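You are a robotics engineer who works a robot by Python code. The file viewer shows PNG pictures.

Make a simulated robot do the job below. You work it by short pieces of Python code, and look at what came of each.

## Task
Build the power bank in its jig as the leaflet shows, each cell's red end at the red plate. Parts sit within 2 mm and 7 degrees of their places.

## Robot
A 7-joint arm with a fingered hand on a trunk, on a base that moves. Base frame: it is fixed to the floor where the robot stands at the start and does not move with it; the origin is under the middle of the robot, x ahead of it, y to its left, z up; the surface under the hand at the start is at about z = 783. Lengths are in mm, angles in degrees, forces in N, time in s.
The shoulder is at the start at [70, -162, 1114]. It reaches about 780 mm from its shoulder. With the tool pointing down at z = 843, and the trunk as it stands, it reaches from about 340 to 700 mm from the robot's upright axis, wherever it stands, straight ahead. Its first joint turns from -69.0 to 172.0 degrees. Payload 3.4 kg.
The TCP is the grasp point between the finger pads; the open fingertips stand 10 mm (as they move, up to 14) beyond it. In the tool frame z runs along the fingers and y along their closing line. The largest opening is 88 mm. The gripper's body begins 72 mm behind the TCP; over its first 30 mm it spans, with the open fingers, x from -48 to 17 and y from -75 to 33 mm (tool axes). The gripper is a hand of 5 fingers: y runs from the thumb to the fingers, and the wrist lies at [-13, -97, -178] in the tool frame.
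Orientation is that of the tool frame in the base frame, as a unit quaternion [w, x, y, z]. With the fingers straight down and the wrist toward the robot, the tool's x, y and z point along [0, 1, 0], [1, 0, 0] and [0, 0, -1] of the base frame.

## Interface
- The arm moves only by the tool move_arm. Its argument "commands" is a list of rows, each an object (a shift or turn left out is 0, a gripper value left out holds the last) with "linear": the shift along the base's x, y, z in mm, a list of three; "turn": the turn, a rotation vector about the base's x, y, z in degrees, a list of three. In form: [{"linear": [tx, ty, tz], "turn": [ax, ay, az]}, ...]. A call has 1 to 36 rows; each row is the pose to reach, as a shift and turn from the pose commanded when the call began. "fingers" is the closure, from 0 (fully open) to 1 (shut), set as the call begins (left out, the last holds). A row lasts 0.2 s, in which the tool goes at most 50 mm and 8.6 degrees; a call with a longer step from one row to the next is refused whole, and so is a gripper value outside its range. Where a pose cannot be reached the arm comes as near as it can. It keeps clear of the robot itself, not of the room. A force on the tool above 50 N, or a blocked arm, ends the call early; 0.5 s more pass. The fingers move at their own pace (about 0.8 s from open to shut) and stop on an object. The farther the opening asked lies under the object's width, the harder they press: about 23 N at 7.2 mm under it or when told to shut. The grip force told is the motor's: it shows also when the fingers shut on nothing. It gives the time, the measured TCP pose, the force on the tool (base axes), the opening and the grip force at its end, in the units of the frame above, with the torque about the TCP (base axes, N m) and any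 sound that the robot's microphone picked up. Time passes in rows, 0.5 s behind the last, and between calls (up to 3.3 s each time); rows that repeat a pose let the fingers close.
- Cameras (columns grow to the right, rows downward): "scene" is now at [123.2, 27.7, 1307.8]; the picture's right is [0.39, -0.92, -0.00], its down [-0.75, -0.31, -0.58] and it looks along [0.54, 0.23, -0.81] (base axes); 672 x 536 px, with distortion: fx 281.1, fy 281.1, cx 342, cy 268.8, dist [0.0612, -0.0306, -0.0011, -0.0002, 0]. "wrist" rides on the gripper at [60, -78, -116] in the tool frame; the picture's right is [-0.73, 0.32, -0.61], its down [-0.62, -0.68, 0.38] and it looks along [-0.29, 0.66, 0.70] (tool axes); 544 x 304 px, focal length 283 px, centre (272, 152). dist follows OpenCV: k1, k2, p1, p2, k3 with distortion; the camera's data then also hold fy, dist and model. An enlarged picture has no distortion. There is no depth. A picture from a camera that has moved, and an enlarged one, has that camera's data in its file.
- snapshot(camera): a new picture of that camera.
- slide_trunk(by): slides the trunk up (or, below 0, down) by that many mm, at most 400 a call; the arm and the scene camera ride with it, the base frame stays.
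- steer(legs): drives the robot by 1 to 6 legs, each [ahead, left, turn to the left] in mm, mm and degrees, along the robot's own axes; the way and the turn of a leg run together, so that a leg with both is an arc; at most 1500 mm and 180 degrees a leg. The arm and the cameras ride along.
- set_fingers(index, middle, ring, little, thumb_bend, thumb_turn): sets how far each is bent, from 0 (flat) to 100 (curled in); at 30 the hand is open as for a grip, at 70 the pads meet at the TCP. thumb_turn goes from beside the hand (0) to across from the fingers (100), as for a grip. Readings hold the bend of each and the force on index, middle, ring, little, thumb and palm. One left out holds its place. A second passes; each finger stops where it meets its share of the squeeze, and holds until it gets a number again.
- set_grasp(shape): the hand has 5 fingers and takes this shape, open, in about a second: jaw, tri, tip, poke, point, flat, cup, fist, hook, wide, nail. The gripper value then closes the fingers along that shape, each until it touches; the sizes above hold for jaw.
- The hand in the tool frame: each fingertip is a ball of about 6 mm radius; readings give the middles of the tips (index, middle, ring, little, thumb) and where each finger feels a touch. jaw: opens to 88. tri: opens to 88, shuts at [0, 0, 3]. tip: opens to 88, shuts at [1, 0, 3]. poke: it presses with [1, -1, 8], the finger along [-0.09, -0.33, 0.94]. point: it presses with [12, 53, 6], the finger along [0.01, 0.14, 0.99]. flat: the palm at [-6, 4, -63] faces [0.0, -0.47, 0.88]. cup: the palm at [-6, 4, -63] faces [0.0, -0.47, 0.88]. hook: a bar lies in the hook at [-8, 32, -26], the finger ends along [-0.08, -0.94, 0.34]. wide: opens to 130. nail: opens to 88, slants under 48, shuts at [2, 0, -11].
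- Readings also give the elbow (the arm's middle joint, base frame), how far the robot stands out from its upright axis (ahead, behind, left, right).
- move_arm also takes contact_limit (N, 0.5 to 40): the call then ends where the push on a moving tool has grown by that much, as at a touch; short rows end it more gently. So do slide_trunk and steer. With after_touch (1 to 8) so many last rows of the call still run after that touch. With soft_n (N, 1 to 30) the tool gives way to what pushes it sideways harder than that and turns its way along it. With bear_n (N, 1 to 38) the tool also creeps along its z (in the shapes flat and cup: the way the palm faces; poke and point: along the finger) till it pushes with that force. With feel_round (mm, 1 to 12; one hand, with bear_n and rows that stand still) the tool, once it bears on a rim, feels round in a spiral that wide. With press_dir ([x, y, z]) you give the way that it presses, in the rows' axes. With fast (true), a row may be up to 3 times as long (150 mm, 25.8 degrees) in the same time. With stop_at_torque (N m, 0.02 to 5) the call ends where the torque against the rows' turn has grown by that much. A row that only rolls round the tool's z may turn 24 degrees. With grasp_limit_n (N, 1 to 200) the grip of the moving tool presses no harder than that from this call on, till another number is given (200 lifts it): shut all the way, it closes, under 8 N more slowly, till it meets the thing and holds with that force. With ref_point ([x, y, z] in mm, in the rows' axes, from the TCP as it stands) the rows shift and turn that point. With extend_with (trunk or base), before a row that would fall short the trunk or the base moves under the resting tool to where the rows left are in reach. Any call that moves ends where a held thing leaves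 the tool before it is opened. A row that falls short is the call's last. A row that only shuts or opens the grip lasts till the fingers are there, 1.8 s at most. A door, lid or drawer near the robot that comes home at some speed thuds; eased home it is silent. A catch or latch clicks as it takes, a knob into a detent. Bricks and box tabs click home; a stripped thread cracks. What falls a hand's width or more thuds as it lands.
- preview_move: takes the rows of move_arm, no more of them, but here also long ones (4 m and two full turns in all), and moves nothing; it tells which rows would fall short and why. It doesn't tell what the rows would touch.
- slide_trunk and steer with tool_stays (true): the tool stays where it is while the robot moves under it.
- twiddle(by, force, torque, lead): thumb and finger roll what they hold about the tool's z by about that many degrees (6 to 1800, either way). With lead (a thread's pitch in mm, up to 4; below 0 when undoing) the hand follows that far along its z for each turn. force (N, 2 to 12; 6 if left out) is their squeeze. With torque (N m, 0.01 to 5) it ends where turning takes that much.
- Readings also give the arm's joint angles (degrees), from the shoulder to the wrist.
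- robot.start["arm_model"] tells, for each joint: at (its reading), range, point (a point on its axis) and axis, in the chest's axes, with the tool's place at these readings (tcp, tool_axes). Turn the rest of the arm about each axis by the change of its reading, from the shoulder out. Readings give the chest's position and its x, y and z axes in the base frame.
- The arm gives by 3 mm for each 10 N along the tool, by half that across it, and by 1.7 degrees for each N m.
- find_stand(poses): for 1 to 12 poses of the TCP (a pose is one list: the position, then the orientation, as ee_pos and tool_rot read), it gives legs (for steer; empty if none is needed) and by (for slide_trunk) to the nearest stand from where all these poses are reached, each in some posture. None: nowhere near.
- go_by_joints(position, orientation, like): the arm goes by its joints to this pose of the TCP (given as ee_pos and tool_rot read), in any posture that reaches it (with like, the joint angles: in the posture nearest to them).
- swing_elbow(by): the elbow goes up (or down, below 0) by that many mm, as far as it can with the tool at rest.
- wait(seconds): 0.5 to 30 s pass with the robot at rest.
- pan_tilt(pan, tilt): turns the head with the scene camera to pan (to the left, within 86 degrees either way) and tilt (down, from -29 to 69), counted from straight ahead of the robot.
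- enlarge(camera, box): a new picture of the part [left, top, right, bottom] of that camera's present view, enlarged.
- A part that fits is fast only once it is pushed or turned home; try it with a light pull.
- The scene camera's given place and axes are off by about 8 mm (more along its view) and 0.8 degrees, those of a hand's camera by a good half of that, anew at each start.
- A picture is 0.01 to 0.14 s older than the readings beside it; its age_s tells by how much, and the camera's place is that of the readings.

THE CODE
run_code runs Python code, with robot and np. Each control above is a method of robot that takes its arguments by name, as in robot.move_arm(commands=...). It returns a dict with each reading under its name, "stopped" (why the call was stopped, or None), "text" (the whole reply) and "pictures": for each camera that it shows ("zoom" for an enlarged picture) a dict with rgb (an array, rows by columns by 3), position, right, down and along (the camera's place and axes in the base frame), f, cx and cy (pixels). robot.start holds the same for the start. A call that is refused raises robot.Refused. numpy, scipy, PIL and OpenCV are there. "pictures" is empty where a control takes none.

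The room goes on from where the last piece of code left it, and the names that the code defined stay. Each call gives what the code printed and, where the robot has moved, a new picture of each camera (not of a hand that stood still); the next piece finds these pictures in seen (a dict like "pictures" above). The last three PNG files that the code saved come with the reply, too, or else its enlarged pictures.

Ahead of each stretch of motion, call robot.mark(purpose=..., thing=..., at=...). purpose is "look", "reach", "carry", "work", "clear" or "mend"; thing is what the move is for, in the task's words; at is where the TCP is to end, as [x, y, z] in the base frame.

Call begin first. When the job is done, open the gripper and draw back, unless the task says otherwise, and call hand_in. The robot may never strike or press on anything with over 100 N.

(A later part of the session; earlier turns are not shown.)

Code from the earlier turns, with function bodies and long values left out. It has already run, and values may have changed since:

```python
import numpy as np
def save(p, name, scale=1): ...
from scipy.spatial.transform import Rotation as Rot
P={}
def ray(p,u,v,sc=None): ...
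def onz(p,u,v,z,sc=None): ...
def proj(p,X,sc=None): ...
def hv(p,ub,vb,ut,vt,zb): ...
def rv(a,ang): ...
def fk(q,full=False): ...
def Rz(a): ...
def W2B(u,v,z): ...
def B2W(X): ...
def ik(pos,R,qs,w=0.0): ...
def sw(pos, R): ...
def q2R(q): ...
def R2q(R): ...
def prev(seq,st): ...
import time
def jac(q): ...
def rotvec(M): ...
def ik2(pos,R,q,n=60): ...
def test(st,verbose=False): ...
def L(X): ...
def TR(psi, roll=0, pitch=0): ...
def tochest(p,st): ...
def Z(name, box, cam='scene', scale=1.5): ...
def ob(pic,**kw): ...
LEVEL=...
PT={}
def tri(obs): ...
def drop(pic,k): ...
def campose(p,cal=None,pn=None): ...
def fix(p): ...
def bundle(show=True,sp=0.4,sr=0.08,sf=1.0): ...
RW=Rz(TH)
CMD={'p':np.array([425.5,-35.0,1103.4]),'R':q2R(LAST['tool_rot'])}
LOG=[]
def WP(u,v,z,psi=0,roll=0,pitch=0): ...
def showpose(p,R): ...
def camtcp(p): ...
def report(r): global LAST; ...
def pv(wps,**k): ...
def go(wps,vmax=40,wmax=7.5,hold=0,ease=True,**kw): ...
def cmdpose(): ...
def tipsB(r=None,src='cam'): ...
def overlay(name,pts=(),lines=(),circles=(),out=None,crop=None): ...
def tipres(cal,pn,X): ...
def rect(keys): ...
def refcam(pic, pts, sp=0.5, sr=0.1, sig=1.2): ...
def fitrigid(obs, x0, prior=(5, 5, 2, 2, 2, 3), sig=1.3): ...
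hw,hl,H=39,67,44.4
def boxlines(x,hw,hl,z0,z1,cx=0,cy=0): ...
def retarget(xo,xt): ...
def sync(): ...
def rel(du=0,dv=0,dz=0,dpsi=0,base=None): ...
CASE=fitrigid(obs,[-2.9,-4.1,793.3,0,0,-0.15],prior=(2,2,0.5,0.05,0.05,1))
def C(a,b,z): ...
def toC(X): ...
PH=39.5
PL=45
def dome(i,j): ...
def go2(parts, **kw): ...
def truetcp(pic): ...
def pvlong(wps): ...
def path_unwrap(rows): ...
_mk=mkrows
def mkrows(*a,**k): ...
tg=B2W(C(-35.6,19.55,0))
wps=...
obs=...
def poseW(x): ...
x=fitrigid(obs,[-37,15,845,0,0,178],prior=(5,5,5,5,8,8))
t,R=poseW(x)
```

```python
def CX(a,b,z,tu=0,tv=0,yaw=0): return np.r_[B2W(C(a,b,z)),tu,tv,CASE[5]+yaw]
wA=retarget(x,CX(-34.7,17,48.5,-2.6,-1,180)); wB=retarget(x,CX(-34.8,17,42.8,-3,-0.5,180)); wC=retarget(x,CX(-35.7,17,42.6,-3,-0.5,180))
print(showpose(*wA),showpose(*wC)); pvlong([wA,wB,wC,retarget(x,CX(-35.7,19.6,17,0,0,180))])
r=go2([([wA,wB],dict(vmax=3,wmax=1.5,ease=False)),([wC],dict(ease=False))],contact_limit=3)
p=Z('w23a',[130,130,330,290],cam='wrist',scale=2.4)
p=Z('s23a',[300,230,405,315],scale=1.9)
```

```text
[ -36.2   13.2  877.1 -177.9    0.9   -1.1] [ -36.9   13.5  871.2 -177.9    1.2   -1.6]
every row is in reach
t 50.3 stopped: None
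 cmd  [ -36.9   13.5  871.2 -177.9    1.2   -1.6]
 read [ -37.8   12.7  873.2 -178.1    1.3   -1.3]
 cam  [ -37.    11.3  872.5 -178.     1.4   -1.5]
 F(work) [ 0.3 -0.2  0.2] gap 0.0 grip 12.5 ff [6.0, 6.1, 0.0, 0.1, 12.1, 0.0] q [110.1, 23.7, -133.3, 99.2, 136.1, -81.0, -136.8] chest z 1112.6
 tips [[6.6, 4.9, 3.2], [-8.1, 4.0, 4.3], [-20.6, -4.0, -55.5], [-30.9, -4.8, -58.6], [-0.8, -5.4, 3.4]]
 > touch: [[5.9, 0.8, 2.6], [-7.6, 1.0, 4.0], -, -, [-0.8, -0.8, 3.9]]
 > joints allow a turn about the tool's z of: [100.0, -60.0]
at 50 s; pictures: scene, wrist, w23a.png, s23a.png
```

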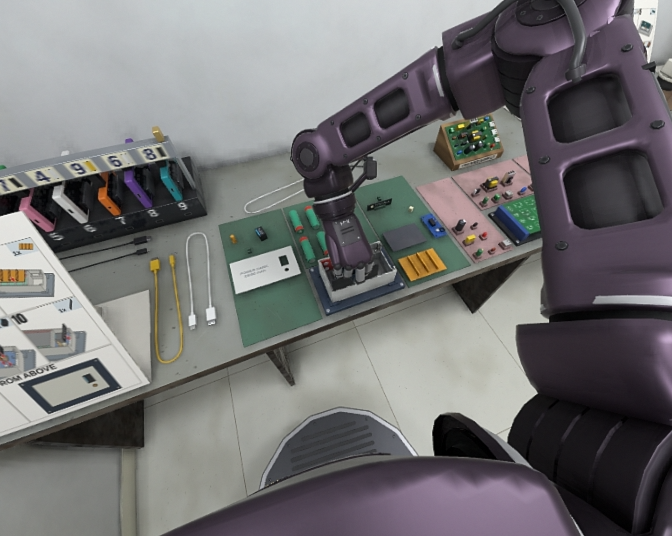

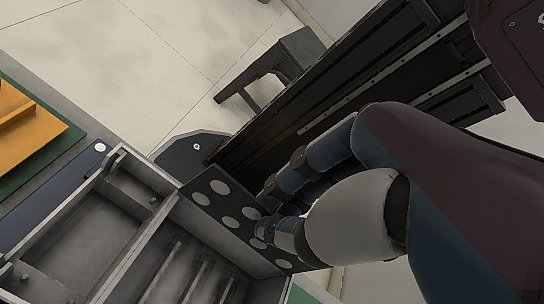

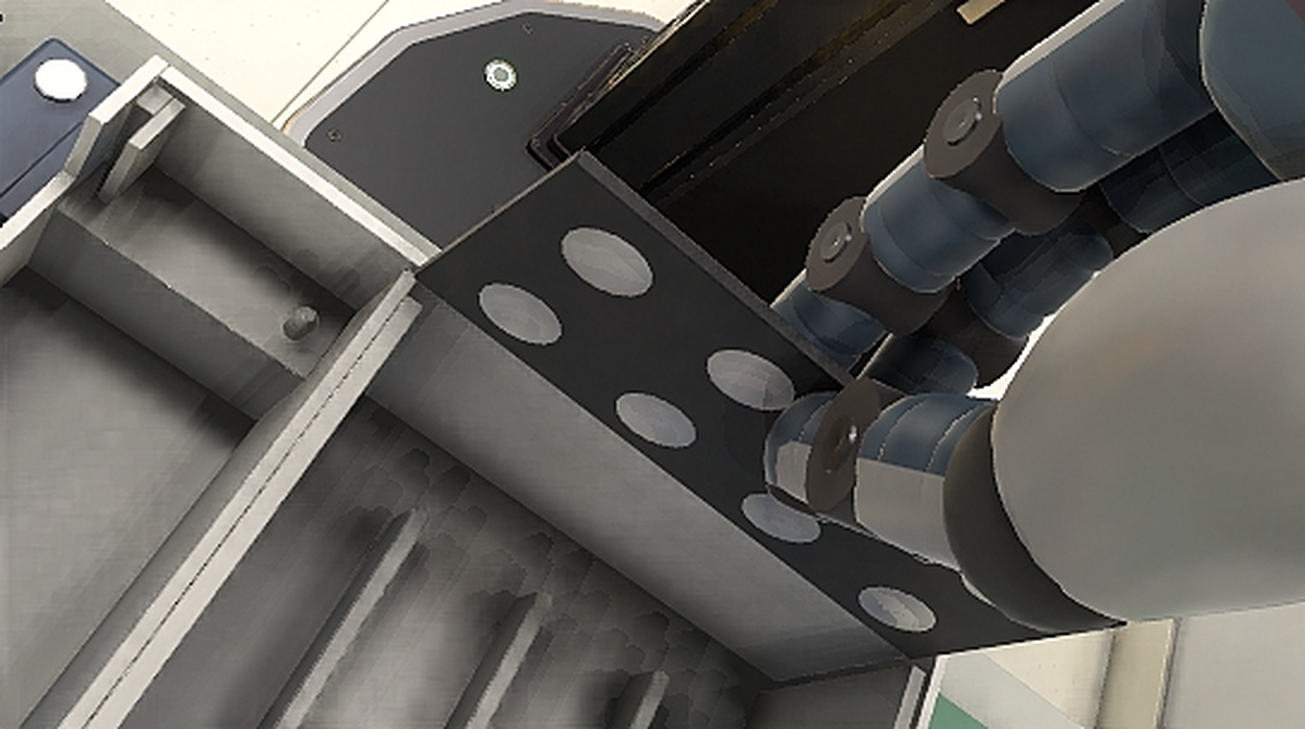

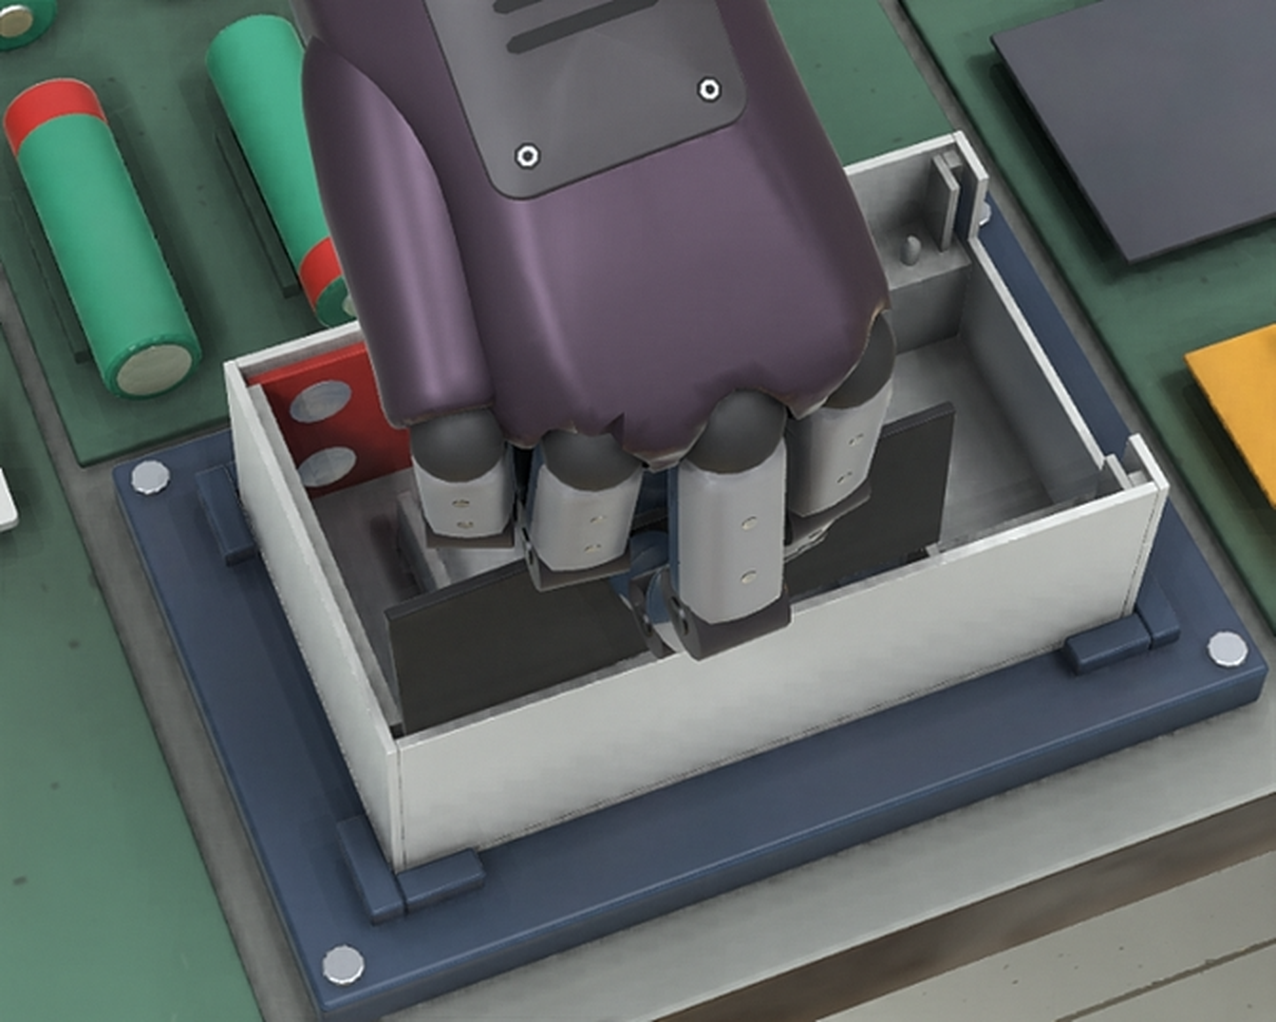

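```python
refcam('s23a',dict(sFL=(149.5,477.5),sNR=(1228,649.5),sNL=(343.5,964.5),e1=(155,370.5),CFL=(224,361.5),CFR=(961,130.5),CNR=(1169,487.5)))
refcam('w23a',dict(sNR=(60,80),CNR=(157,55),iwLn=(913,667)),sp=3,sr=0.12)
print(showpose(*truetcp('w23a')))
obs=[('s23a',(1,-PL,PH),(388,619)),('s23a',(1,PL,PH),(955,409)),('s23a',(1,PL,0),(940,543))]+[('w23a',m,uv) for a,m,uv in obs if a=='w22a']
x=fitrigid(obs,CX(-35.7,17,42.6,-3,-0.5,180),prior=(5,5,5,5,8,8))
t,R=poseW(x); print('ends in case frame',toC(t+R@[0,45,0]),toC(t+R@[0,-45,0]))
```

```text
refcam ('scene', 30) [-0.17 -0.32  0.04 -0.11  0.06  0.03] before [ 7.9 -1.3  8.1 -4.2  8.1 -2.   5.5 -1.8  7.5  1.4  8.3  0.5  9.  -4.1] after [ 0.3 -0.4 -0.  -1.6 -0.4 -0.7 -1.9 -0.9  0.   2.4  1.1  2.7  1.  -1.6]
refcam ('wrist', 30) [-3.2   4.2  -1.06  0.03  0.05 -0.07] before [ 42.2  -1.8  46.3  -0.9  20.9 -14.2] after [ 0.9 -0.3 -0.5  0.  -0.2  0.2]
[ -41.2   14.7  871.6 -178.1    1.4   -1.5]
fit [-38.49  13.54 836.6   -3.46  -0.37 179.79] +- [0.1  0.07 0.11 0.11 0.21 0.1 ] res [ 2.4  0.6  3.2  1.3  3.2  0.2  1.5  0.3  1.4  2.2  1.9  1.2  2.2  2.   1.5  1.2 -3.1 -2.1 -0.7  0.2 -1.4  1.1]
ends in case frame [-35.6 -27.7  46.6] [-36.   62.2  41.1]
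at 50 s; pictures: none, as the robot has not moved
```

```python
wD=retarget(x,CX(-35.7,20.1,42.0,-2.6,-0.3,180.2)); wE=retarget(x,CX(-35.7,19.9,35,-0.6,-0.2,180.1))
r=go2([([wD],dict(vmax=2,wmax=1.5,ease=False,hold=1)),([wE],dict(vmax=2.5,ease=False))],contact_limit=3.5)
p=Z('w24a',[130,130,330,290],cam='wrist',scale=2.4)
p=Z('s24a',[300,230,405,315],scale=1.9)
```

```text
t 52.6 stopped: None
 cmd  [ -36.7   14.4  862.3 -178.    -1.6   -1.7]
 read [ -37.    13.7  863.5 -177.9   -1.5   -1.7]
 cam  [ -37.3   12.7  863.2 -177.9   -1.5   -1.7]
 F(work) [-0.6 -0.8  0.8] gap 0.0 grip 11.4 ff [5.9, 6.0, 0.1, 0.0, 12.1, 0.0] q [109.3, 24.6, -133.7, 98.7, 136.8, -79.8, -139.6] chest z 1109.9
 tips [[6.6, 4.9, 3.2], [-8.1, 4.0, 4.3], [-20.6, -4.0, -55.5], [-30.9, -4.8, -58.6], [-0.8, -5.4, 3.4]]
 > touch: [[6.3, 1.2, 2.9], [-9.2, 1.2, 2.7], -, -, [-1.3, -1.7, 2.4]]
 > joints allow a turn about the tool's z of: [100.0, -60.0]
at 53 s; pictures: scene, wrist, w24a.png, s24a.png
```

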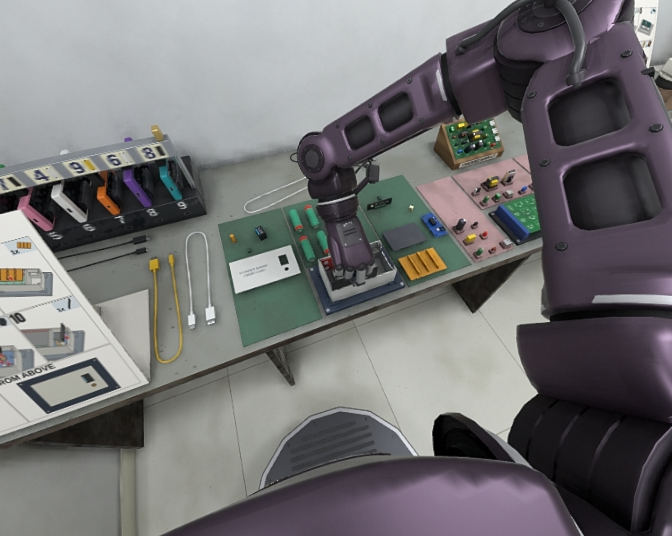

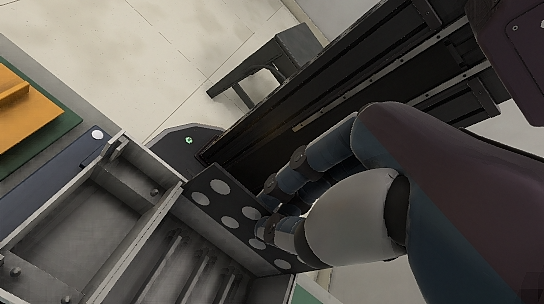

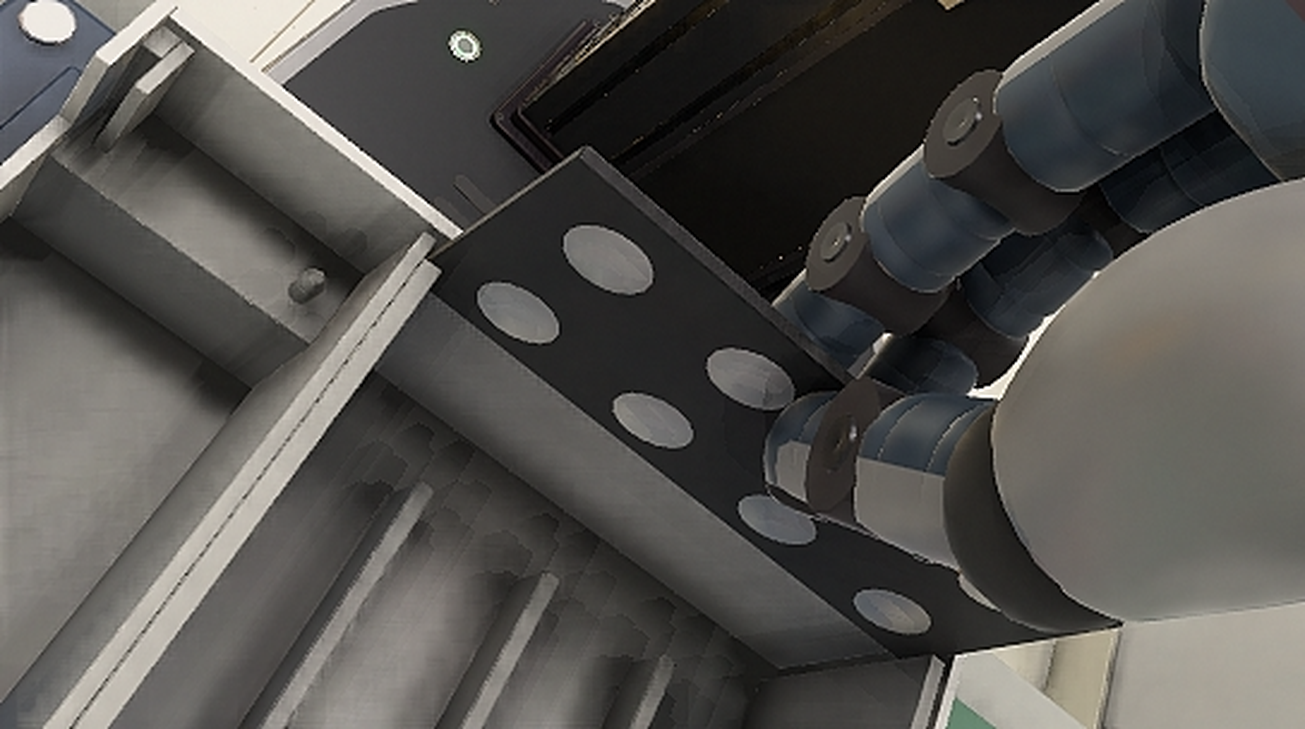

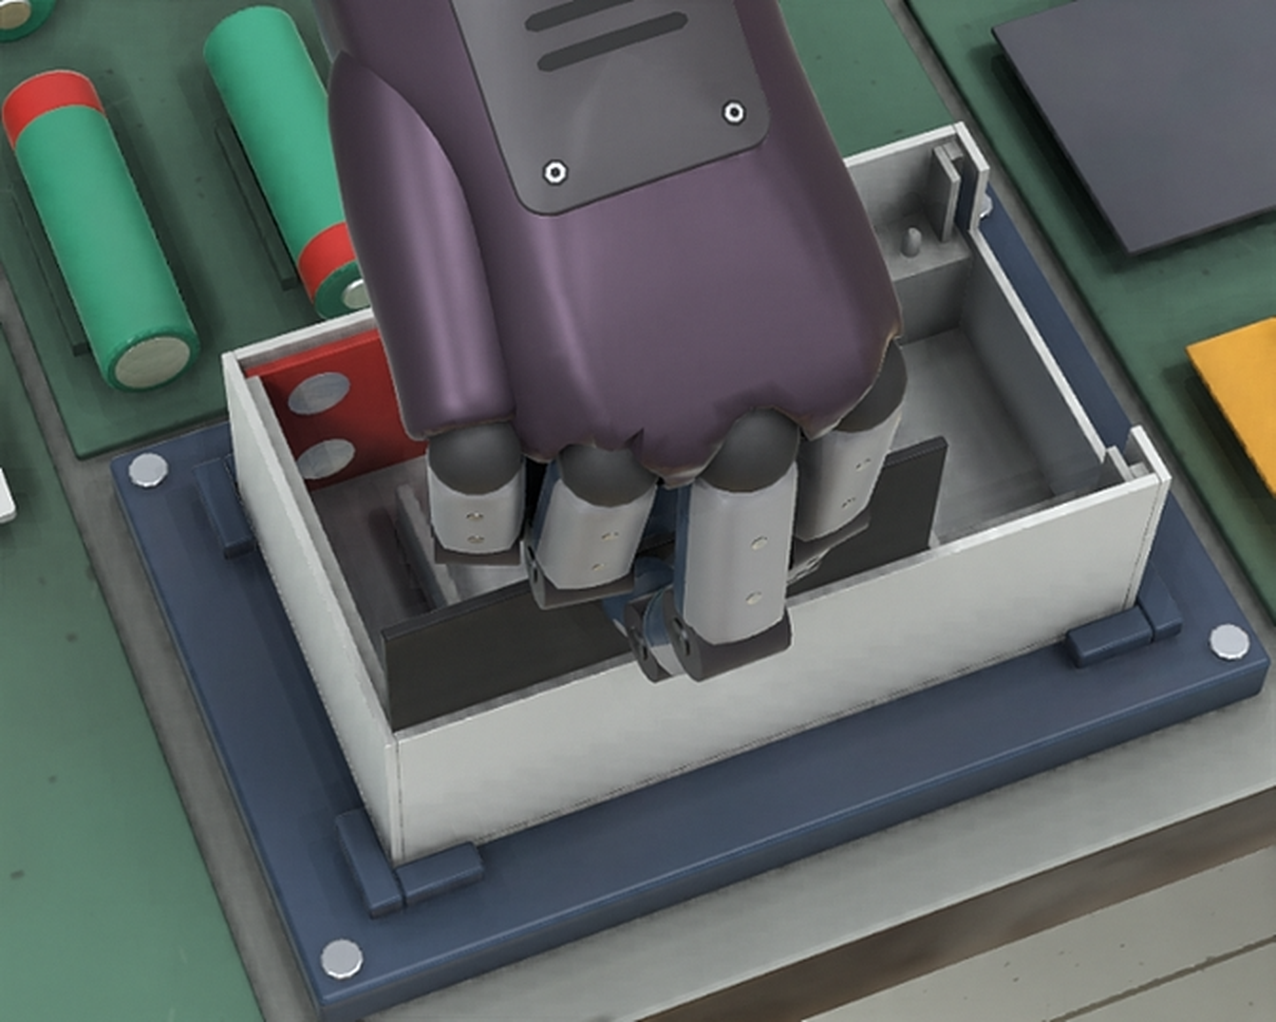

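```python
r=go2([([rel(0,-0.2,-14.5)],dict(vmax=4,ease=False))],contact_limit=4)
robot.mark(purpose='clear',thing='black plate',at=[float(v) for v in CMD['p']])
r=go2([([rel()],dict(ease=False))],fingers=0.85)
p=Z('w25a',[60,110,330,304],cam='wrist',scale=2.4)
```

```text
t 53.8 stopped: None
 cmd  [ -36.7   14.2  847.8 -178.    -1.6   -1.7]
 read [ -36.6   14.1  848.5 -177.9   -1.5   -1.7]
 cam  [ -36.5   11.9  847.9 -177.9   -1.3   -1.8]
 F(work) [ 0.  -1.6  0.6] gap 0.0 grip 12.5 ff [5.9, 6.1, 0.0, 0.0, 12.0, 0.0] q [107.0, 24.3, -133.8, 97.7, 135.5, -78.8, -139.8] chest z 1109.9
 tips [[6.6, 4.9, 3.2], [-8.1, 4.0, 4.3], [-20.6, -4.0, -55.5], [-30.9, -4.8, -58.6], [-0.8, -5.4, 3.4]]
 > touch: [[5.5, 1.0, 3.2], [-6.9, 1.1, 3.4], -, -, [-1.3, -0.8, 3.5]]
 > joints allow a turn about the tool's z of: [100.0, -70.0]
t 55.1 stopped: None
 cmd  [ -36.7   14.2  847.8 -178.    -1.6   -1.7]
 read [ -36.7   14.6  848.6 -177.9   -1.5   -1.7]
 cam  [ -36.5   12.4  848.  -177.9   -1.3   -1.8]
 F(work) [-0.1  0.2  0.4] gap 12.8 grip 0.1 ff [0.1, 0.0, 0.0, 0.0, 0.1, 0.0] q [107.0, 24.3, -133.8, 97.7, 135.5, -78.8, -139.8] chest z 1109.9
 tips [[6.7, 11.9, 2.9], [-6.8, 13.2, 3.0], [-21.5, -5.5, -48.6], [-30.8, -7.4, -53.8], [0.7, -14.8, 3.3]]
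 > mean force: [-0.43, -0.45, 0.05]
 > joints allow a turn about the tool's z of: [100.0, -70.0]
at 55 s; pictures: scene, wrist, w25a.png
```

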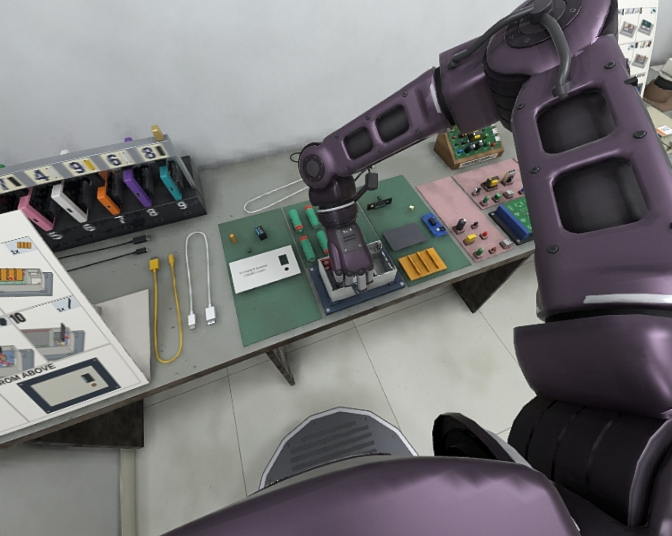

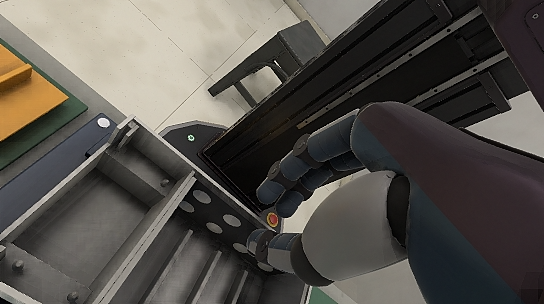

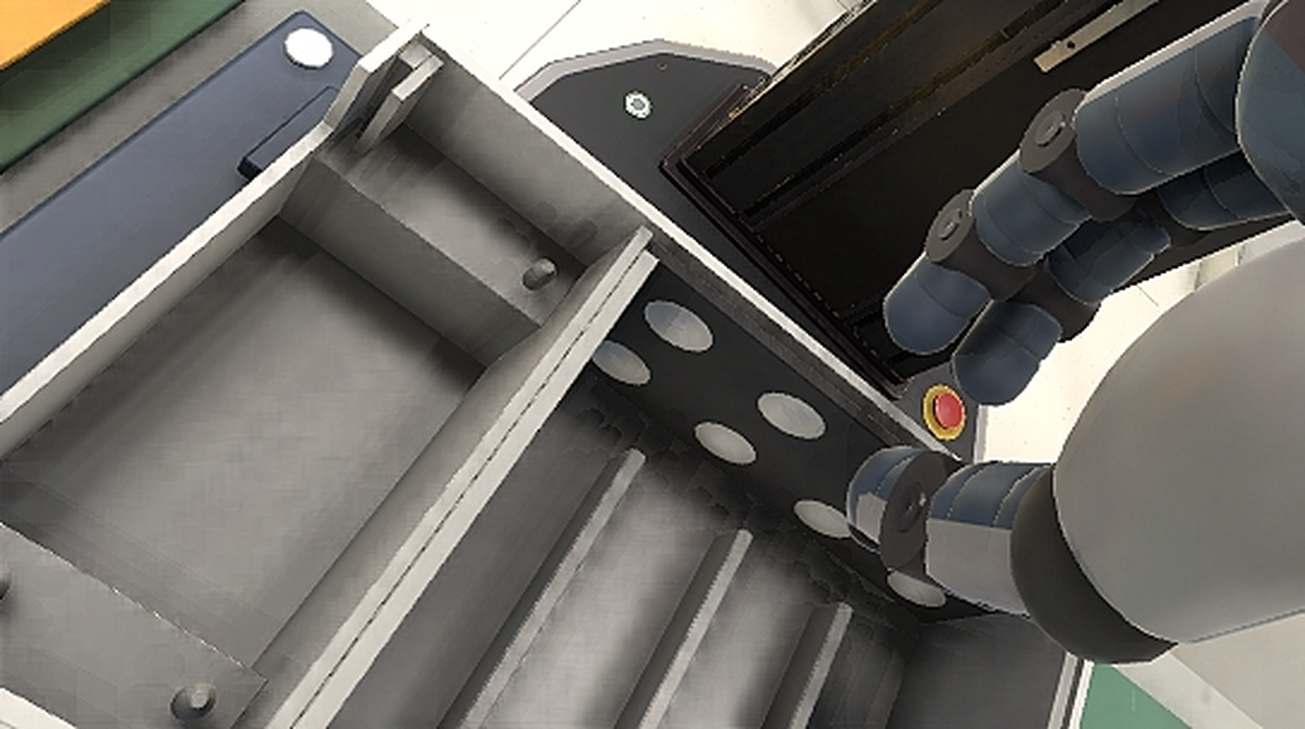

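```python
ob('s8a',sNL=(257.5,676),sFL=(109,303),sNR=(937,434),e1=(111,219),n2=(274,167),CFL=(166,215),CFR=(732,38),CNR=(892,308),iwRn=(693,359),iwLn=(302,489),iwLf=(194,231),iwRf=(563,114),pinFR=(693,121),pinFRb=(693,136))
ob('s19a',sNL=(340,964),sFL=(146,476),sNR=(1226,648),e1=(151,369),n2=(361,298),CFL=(220,360),CFR=(958,129),CNR=(1167,486),iwRn=(908,547),iwLn=(399,720),iwLf=(257,381),iwRf=(738,230))
ob('w4a',sNL=(131,514),sFL=(512,113),e1=(588,80),n7=(920,100))
ob('w8a',r1=(324,238),r4=(574,419),r5=(294,269),r8=(530,435),btn=(434,149),rBL=(239,248),rBR=(548,466),dFL=(598,262),dFR=(645,284))
ob('w11a',sFL=(262,224),e1=(379,156),n7=(875,97),CFL=(393,243),iwLf=(395,294),iwRf=(868,629))
ob('w12a',sFL=(295.5,218.5),e1=(417,156),CFL=(430,238),iwLf=(430,289),iwRf=(902,665))
ob('w13a',sFL=(299.5,192),e1=(424,134),CFL=(440,207),iwLf=(440,263),iwRf=(914,661))
ob('w15a',sFL=(360,184),e1=(488,120),CFL=(509,178),n2=(683,278),iwLf=(509,235),e3=(857,422))
ob('w19a',k1=(431,290),k5=(369,327),kBL=(277,291),pBL=(163,451),pSq=(276,491))
ob('w22a',sNR=(29,77),CNR=(120,65),iwRn=(386,310),iwLn=(864,652))
ob('w23a',sNR=(60,80),CNR=(157,55),iwLn=(913,667),iwRn=(423,306))
ob('w24a',sNR=(47,21),iwLn=(933,655),iwRn=(441,271))
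ob('w25a',sNR=(309,47),iwRn=(659,262),CNR=(417,18))
drop('s8a','pinFR');drop('s8a','pinFRb')
LEVEL.append(['CFL','CFR','CNR']); LEVEL.append(['iwRn','iwLn','iwLf','iwRf'])
for k in P:
    if P[k]['cam']=='wrist' and P[k]['pid']>3: P[k]['sig']=1.8
t0=time.time(); bundle(show=True,sp=0.7,sr=0.08,sf=0.01); print(time.time()-t0)
for k in ['sNL','sFL','sFR','sNR','CFL','CFR','CNR','iwRn','iwLn','iwLf','iwRf','mB_fl','e1','n2','e3','e4','n5','e6','n7','e8']: print(k,B2W(PT[k]))
```

```text
cost 91.7784698866167
scene [ 2.84  2.1  11.18  0.06  0.21  0.23  0.  ] +- [0.78 0.8  0.88 0.08 0.08 0.09 0.01]
wrist [-2.71 -6.65  2.35 -0.21  0.31  0.48 -0.  ] +- [0.39 0.38 0.47 0.1  0.08 0.07 0.01]
('scene', 0) [-1.68 -0.53  0.38  0.    0.07 -0.  ]
('scene', 1) [ 0.73 -0.63 -0.34 -0.   -0.01 -0.02]
('scene', 12) [ 0.37 -0.41 -0.23 -0.02 -0.02  0.01]
('scene', 26) [ 0.19 -0.16  0.02 -0.04 -0.01  0.01]
('wrist', 0) [-0.19 -0.06 -0.06 -0.01  0.    0.02]
('wrist', 1) [ 0.24  0.77  0.41  0.05 -0.03 -0.05]
('wrist', 2) [ 0.25 -0.05  0.2  -0.02 -0.03 -0.  ]
('wrist', 3) [-0.11 -0.43  0.06 -0.03  0.01  0.01]
('wrist', 6) [-0.2  -0.66 -0.06 -0.02  0.01 -0.04]
('wrist', 12) [ 0.54  0.42 -0.25  0.03 -0.02  0.01]
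('wrist', 16) [ 0.26 -0.28 -0.02 -0.01  0.03  0.04]
('wrist', 17) [-0.68 -0.18 -0.05 -0.    0.04  0.01]
('wrist', 18) [ 0.02  0.16  0.    0.01 -0.   -0.01]
('wrist', 21) [-0.04  0.51  0.39 -0.   -0.02 -0.01]
('wrist', 26) [ 0.49  0.83 -0.24  0.03 -0.02  0.01]
('wrist', 29) [-0.59 -0.23 -0.44 -0.01  0.02  0.02]
('wrist', 30) [ 0.35  0.55 -0.06  0.03 -0.01  0.01]
('wrist', 31) [ 0.15  0.    0.17 -0.    0.   -0.02]
('wrist', 33) [-0.1   0.39  0.14  0.02 -0.01 -0.01]
pt sd [0.47 0.4  0.71]
23.314733028411865
sNL [-50.5  74.7 792.4]
sFL [ 49.7  74.2 792.3]
sFR [ 49.  -86.  792.4]
sNR [-51.2 -85.5 792.4]
CFL [ 38.7  61.  835.3]
CFR [ 37.7 -72.7 835.3]
CNR [-40.2 -72.2 835.2]
iwRn [-34.9 -28.9 834. ]
iwLn [-34.1  57.2 834. ]
iwLf [ 33.6  56.7 834. ]
iwRf [ 32.5 -29.2 834.1]
mB_fl [257.6  82.3 782.1]
e1 [ 71.5  66.4 792. ]
n2 [ 71.8  25.8 792.1]
e3 [ 70.9 -13.2 792. ]
e4 [ 70.9 -53.7 792. ]
n5 [159.   65.7 792.1]
e6 [158.1  26.7 792. ]
n7 [158.7 -15.1 792. ]
e8 [157.8 -54.1 792.1]
at 55 s; pictures: none, as the robot has not moved
```

```python
CASE=np.array([-0.75,-5.6,790.9,0,0,-0.43])
PT['CNL']=C(-39,66.9,44.4)
for k in ['iwRn','iwLn','iwLf','iwRf']: print(k,toC(PT[k]))
def cyl(c,yaw=0,L=65,rad=9.15,tilt=0):
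    R=RW@Rz(yaw)@Rot.from_euler('y',tilt,degrees=True).as_matrix(); c=W2B(*c)
    return [[c+R@np.array([s*L/2,rad*np.cos(t),rad*np.sin(t)]) for t in np.linspace(0,2*np.pi,30)] for s in (-1,1)]
CELL={}
for k in ['e1','n2','e3','e4','n5','e6','n7','e8']:
    w=B2W(PT[k]); CELL[k]=np.array([w[0]+32.3+(1.0 if k[0]=='n' else 0),w[1]-0.2,792.0])
ls=sum([cyl(c,-0.3,64.6) for c in CELL.values()],[])
overlay('cells0',lines=ls); overlay('cells1',lines=ls); overlay('w2b',lines=ls)
print(CELL)
```

```text
iwRn [-34.  -23.5  43.1]
iwLn [-33.8  62.6  43.1]
iwLf [33.9 62.5 43.1]
iwRf [ 33.4 -23.4  43.2]
{'e1': array([103.8,  66.2, 792. ]), 'n2': array([105.1,  25.6, 792. ]), 'e3': array([103.2, -13.4, 792. ]), 'e4': array([103.2, -53.9, 792. ]), 'n5': array([192.3,  65.5, 792. ]), 'e6': array([190.4,  26.5, 792. ]), 'n7': array([192. , -15.3, 792. ]), 'e8': array([190.1, -54.3, 792. ])}
at 55 s; pictures: cells0.png, cells1.png, w2b.png
```

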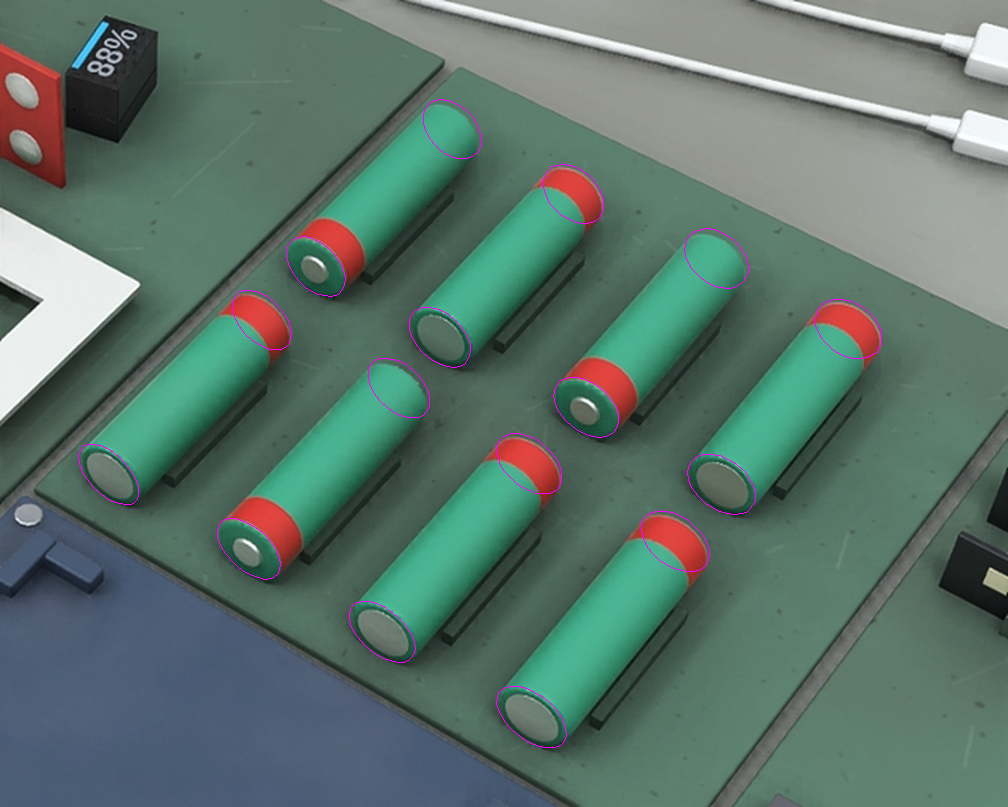

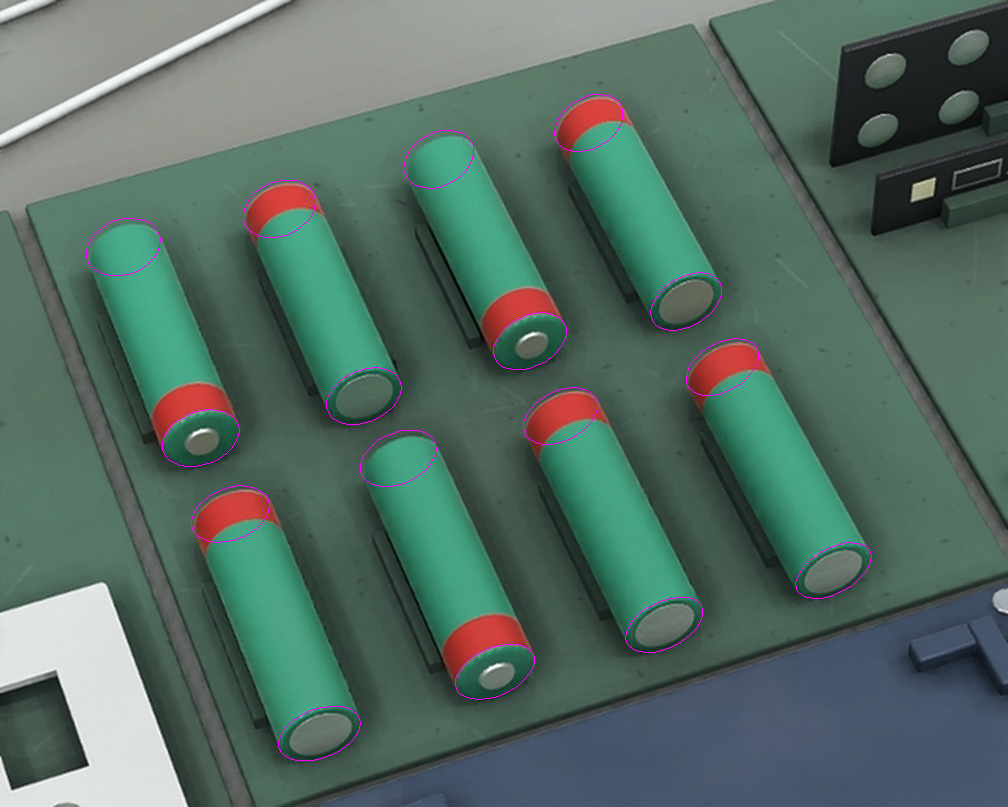

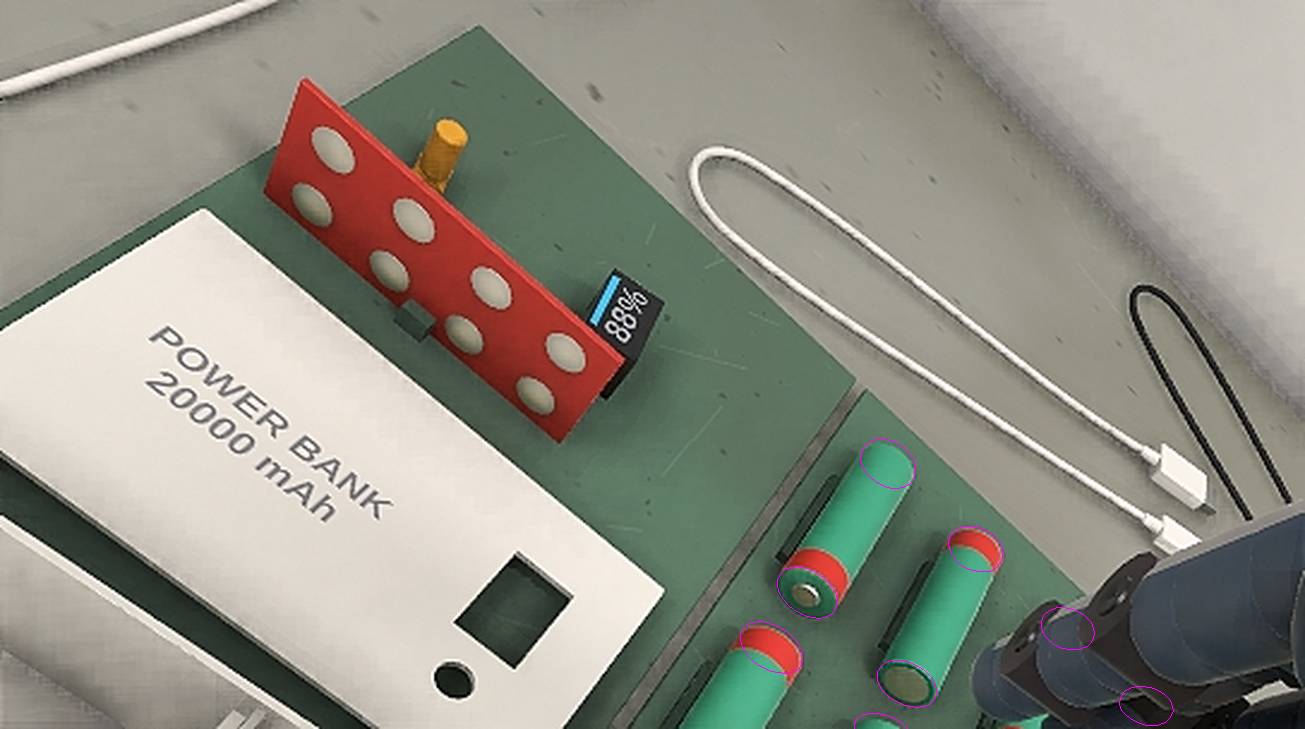

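```python
for k in CELL:
    w=B2W(PT[k]); CELL[k]=np.array([w[0]+32.5,w[1]-0.2,791.8])
c=CELL['e3']
robot.mark(purpose='reach',thing='cell',at=[float(v) for v in W2B(c[0]-2,c[1],795)])
wps=[rel(0,0,12),WP(0,8,872,150),WP(80,-10,850,98),WP(c[0]-2,c[1]+1,815,89.6)]
pv(wps,vmax=35,wmax=8)
r=go(wps,vmax=35,wmax=8,fingers=0.68,hold=1)
p=Z('w26a',[130,130,330,290],cam='wrist',scale=2.2); overlay('w26a',lines=sum([cyl(c,-0.3,65,9) for c in CELL.values()],[]),circles=[(x,6) for x in tipsB()[[0,1,4]]])
p=Z('s26a',[295,175,405,265],scale=1.9); overlay('s26a',lines=sum([cyl(c,-0.3,65,9) for c in CELL.values()],[]),circles=[(x,6) for x in tipsB()[[0,1,4]]])
```

```text
14 rows: every row is in reach
t 58.6 stopped: None
 cmd  [101.4 -12.4 815.   89.6   0.    0. ]
 read [ 99.9 -11.8 815.5  89.5  -0.    0.3]
 cam  [100.2 -14.3 815.6  89.7   0.    0.2]
 F(work) [-0.3 -0.7 -1.3] gap 26.6 grip 0.0 ff [0.0, 0.0, 0.0, 0.0, 0.0, 0.0] q [89.6, 39.3, -114.9, 75.8, 136.7, -53.3, -82.0] chest z 1112.1
 tips [[7.1, 20.0, 2.6], [-7.0, 20.6, 2.7], [-20.5, -5.7, -46.9], [-31.0, -7.0, -51.4], [-0.2, -20.6, 3.0]]
 > joints allow a turn about the tool's z of: [40.0, -40.0]
at 59 s; pictures: scene, wrist, w26a.png, s26a.png
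```

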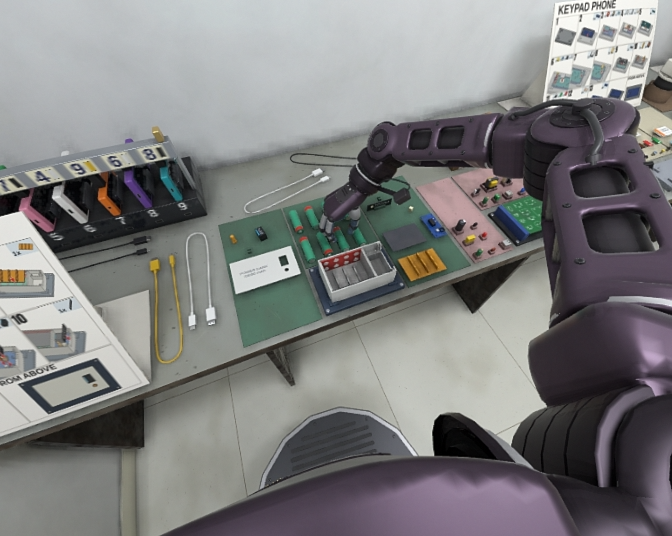

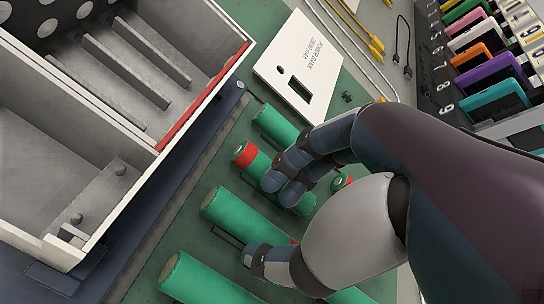

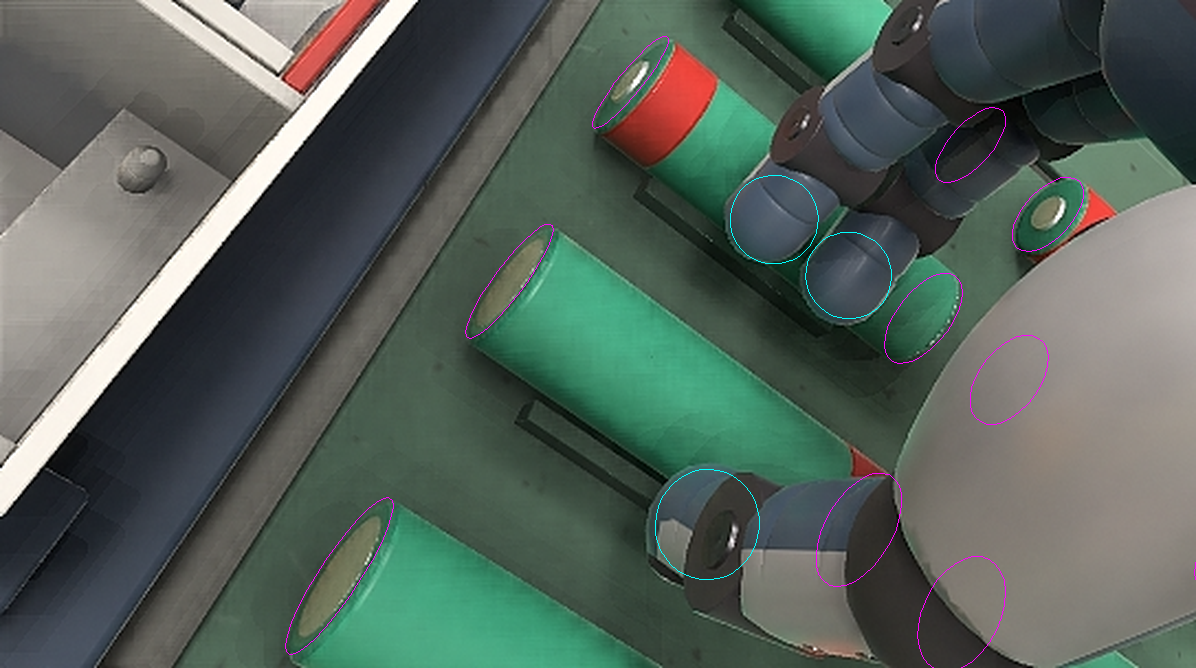

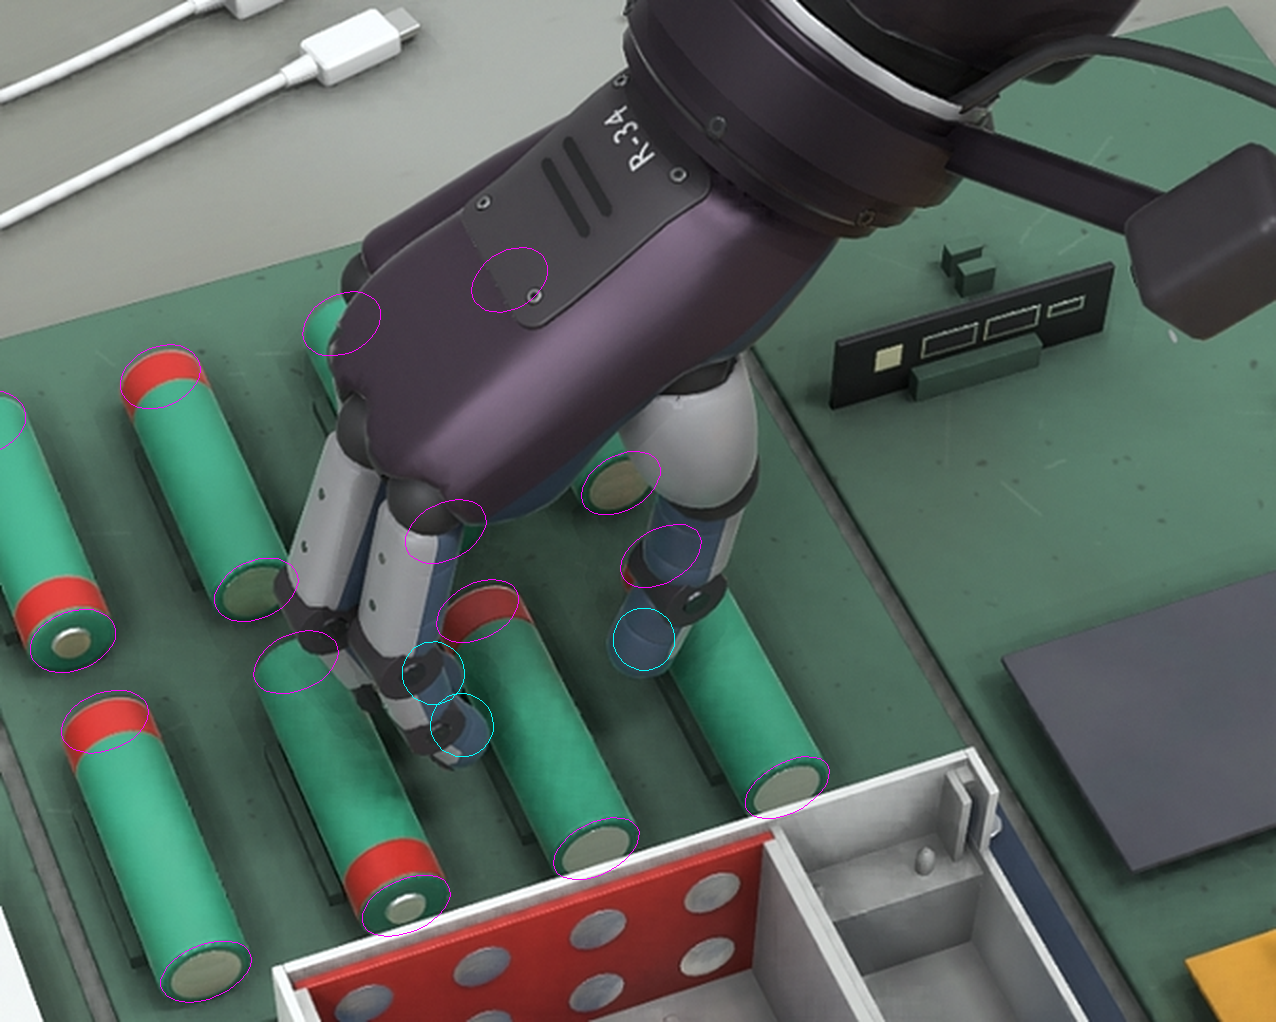

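```python
t,R=LOG[-1]['cam']; qs=fix(P['s26a']); qw=fix(P['w26a'])
for nm,a,b in [('index DIP',(447,733),(797,123)),('index PIP',(418,668),(912,22)),('thumb IP',(696,600),(724,535))]:
    X=tri([(qs,a),(qw,b)]); print(nm,R.T@(X-t),proj(qs,X),proj(qw,X))
def onplane(q,uv,t,R,xv):
    o,d=ray(q,*uv); o=R.T@(o-t); d=R.T@d; return o+d*(xv-o[0])/d[0]
for nm,uv in [('thumb MCP out',(757,478)),('thumb MCP in',(640,478)),('thumb prox out',(740,520)),('thumb IP out',(723,590)),('index MCP',(418,502))]: print(nm,onplane(qs,uv,t,R,3))
c=CELL['e3']
r=go([WP(c[0]-1.5,c[1]+1.6,794.5,89.6)],vmax=12)
r=go([rel()],fingers=0.95,grasp_limit_n=10)
```

```text
index DIP [15.3 26.1 -8.1] [445.5 730.2] [792.5 122.4]
index PIP [ 16.3  31.1 -29.8] [417.4 666.7] [910.   21.7]
thumb IP [  6.8 -27.9 -13.2] [695.4 598.9] [721.6 534.7]
thumb MCP out [  3.  -40.9 -37.3]
thumb MCP in [  3.  -17.4 -46.5]
thumb prox out [  3.  -38.  -27.1]
thumb IP out [  3.  -35.4  -8.6]
index MCP [  3.   25.  -57.1]
t 59.9 stopped: None
 cmd  [101.9 -11.8 794.5  89.6   0.    0. ]
 read [101.9 -12.4 798.2  89.5  -0.3  -0.3]
 cam  [102.1 -13.1 796.7  89.7  -0.2  -0.3]
 F(work) [-0.9 -3.8  7. ] gap 26.0 grip 0.0 ff [0.1, 7.3, 0.1, 0.0, 0.0, 0.0] q [86.3, 38.4, -113.5, 73.1, 136.7, -52.9, -84.3] chest z 1112.6
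 tips [[7.1, 20.0, 2.6], [-7.3, 15.2, 2.7], [-20.5, -5.7, -46.9], [-31.0, -7.0, -51.4], [-0.2, -20.6, 3.0]]
 > touch: [-, [-6.2, 32.2, -1.5], -, -, -]
 > joints allow a turn about the tool's z of: [40.0, -40.0]
t 60.8 stopped: None
 cmd  [101.9 -11.8 794.5  89.6   0.    0. ]
 read [102.5 -11.5 794.1  89.6   0.    0. ]
 cam  [101.3 -14.5 794.6  89.7  -0.1  -0. ]
 F(work) [-0.4 -0.8  1.5] gap 18.0 grip 10.1 ff [3.1, 4.0, 0.1, 0.0, 8.5, 0.1] q [86.2, 38.2, -113.8, 73.1, 136.4, -52.8, -84.1] chest z 1113.5
 tips [[7.4, 12.6, 2.7], [-7.4, 12.9, 3.3], [-21.5, -5.8, -49.4], [-29.7, -7.5, -54.9], [0.4, -13.1, 2.2]]
 > mean force: [-0.58, -1.65, 2.64]
 > touch: [[7.3, 9.2, 2.9], [-7.2, 8.8, 2.7], -, -, [0.0, -8.5, 2.4]]
 > joints allow a turn about the tool's z of: [40.0, -40.0]
at 61 s; pictures: scene, wrist
```

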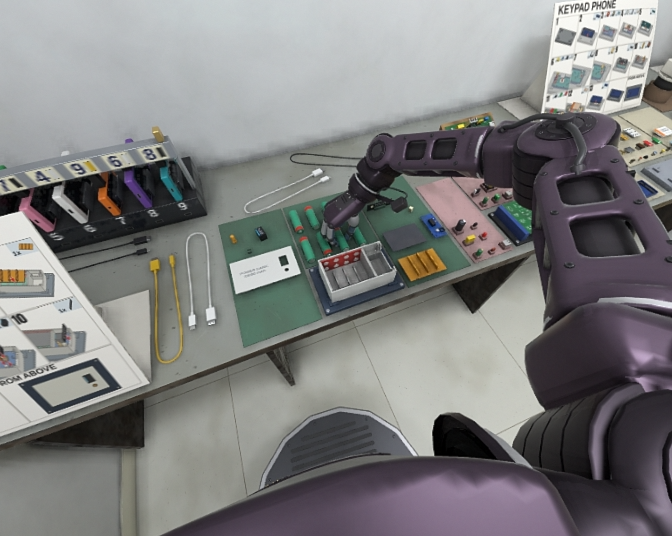

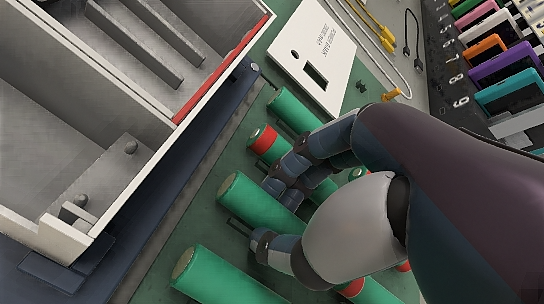

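```python
BED=[52.8,30.6,8.5,-13.7]
tg=B2W(C(-1.8,BED[2],57)); print(tg)
robot.mark(purpose='carry',thing='cell',at=[float(v) for v in C(-1.8,BED[2],20)])
r=go([rel(0,0,20),WP(85,-10,852,89.6,0,2),WP(20,0,862,89.6,0,5),WP(tg[0],tg[1]+1.5,tg[2],89.6,0,6)],vmax=30,hold=1)
p=Z('w28a',[130,130,330,290],cam='wrist',scale=2.2)
p=Z('s28a',[295,200,405,315],scale=1.9); overlay('s28a',lines=sum([cyl(c,-0.3,65,9) for k,c in CELL.items() if k!='e3'],[]))
```

```text
[ -2.5   2.9 847.9]
t 62.8 stopped: None
 cmd  [ -2.5   4.4 847.9  89.6   0.    6. ]
 read [ -4.8   2.6 847.3  89.5   0.2   5.8]
 cam  [ -3.3   1.8 847.3  89.6   0.1   5.8]
 F(work) [ 0.1  0.4 -0.8] gap 17.3 grip 10.1 ff [3.1, 4.0, 0.1, 0.0, 7.1, 0.1] q [103.1, 50.9, -124.0, 111.3, 116.8, -43.0, -54.4] chest z 1113.7
 tips [[6.9, 13.4, 3.1], [-7.9, 12.5, 3.2], [-21.2, -3.4, -54.9], [-31.2, -5.2, -58.8], [0.4, -13.1, 2.2]]
 > touch: [[7.0, 9.6, 3.3], [-8.1, 8.4, 2.9], -, -, [0.5, -9.0, 2.0]]
 > joints allow a turn about the tool's z of: [20.0, -150.0]
at 63 s; pictures: scene, wrist, w28a.png, s28a.png
```

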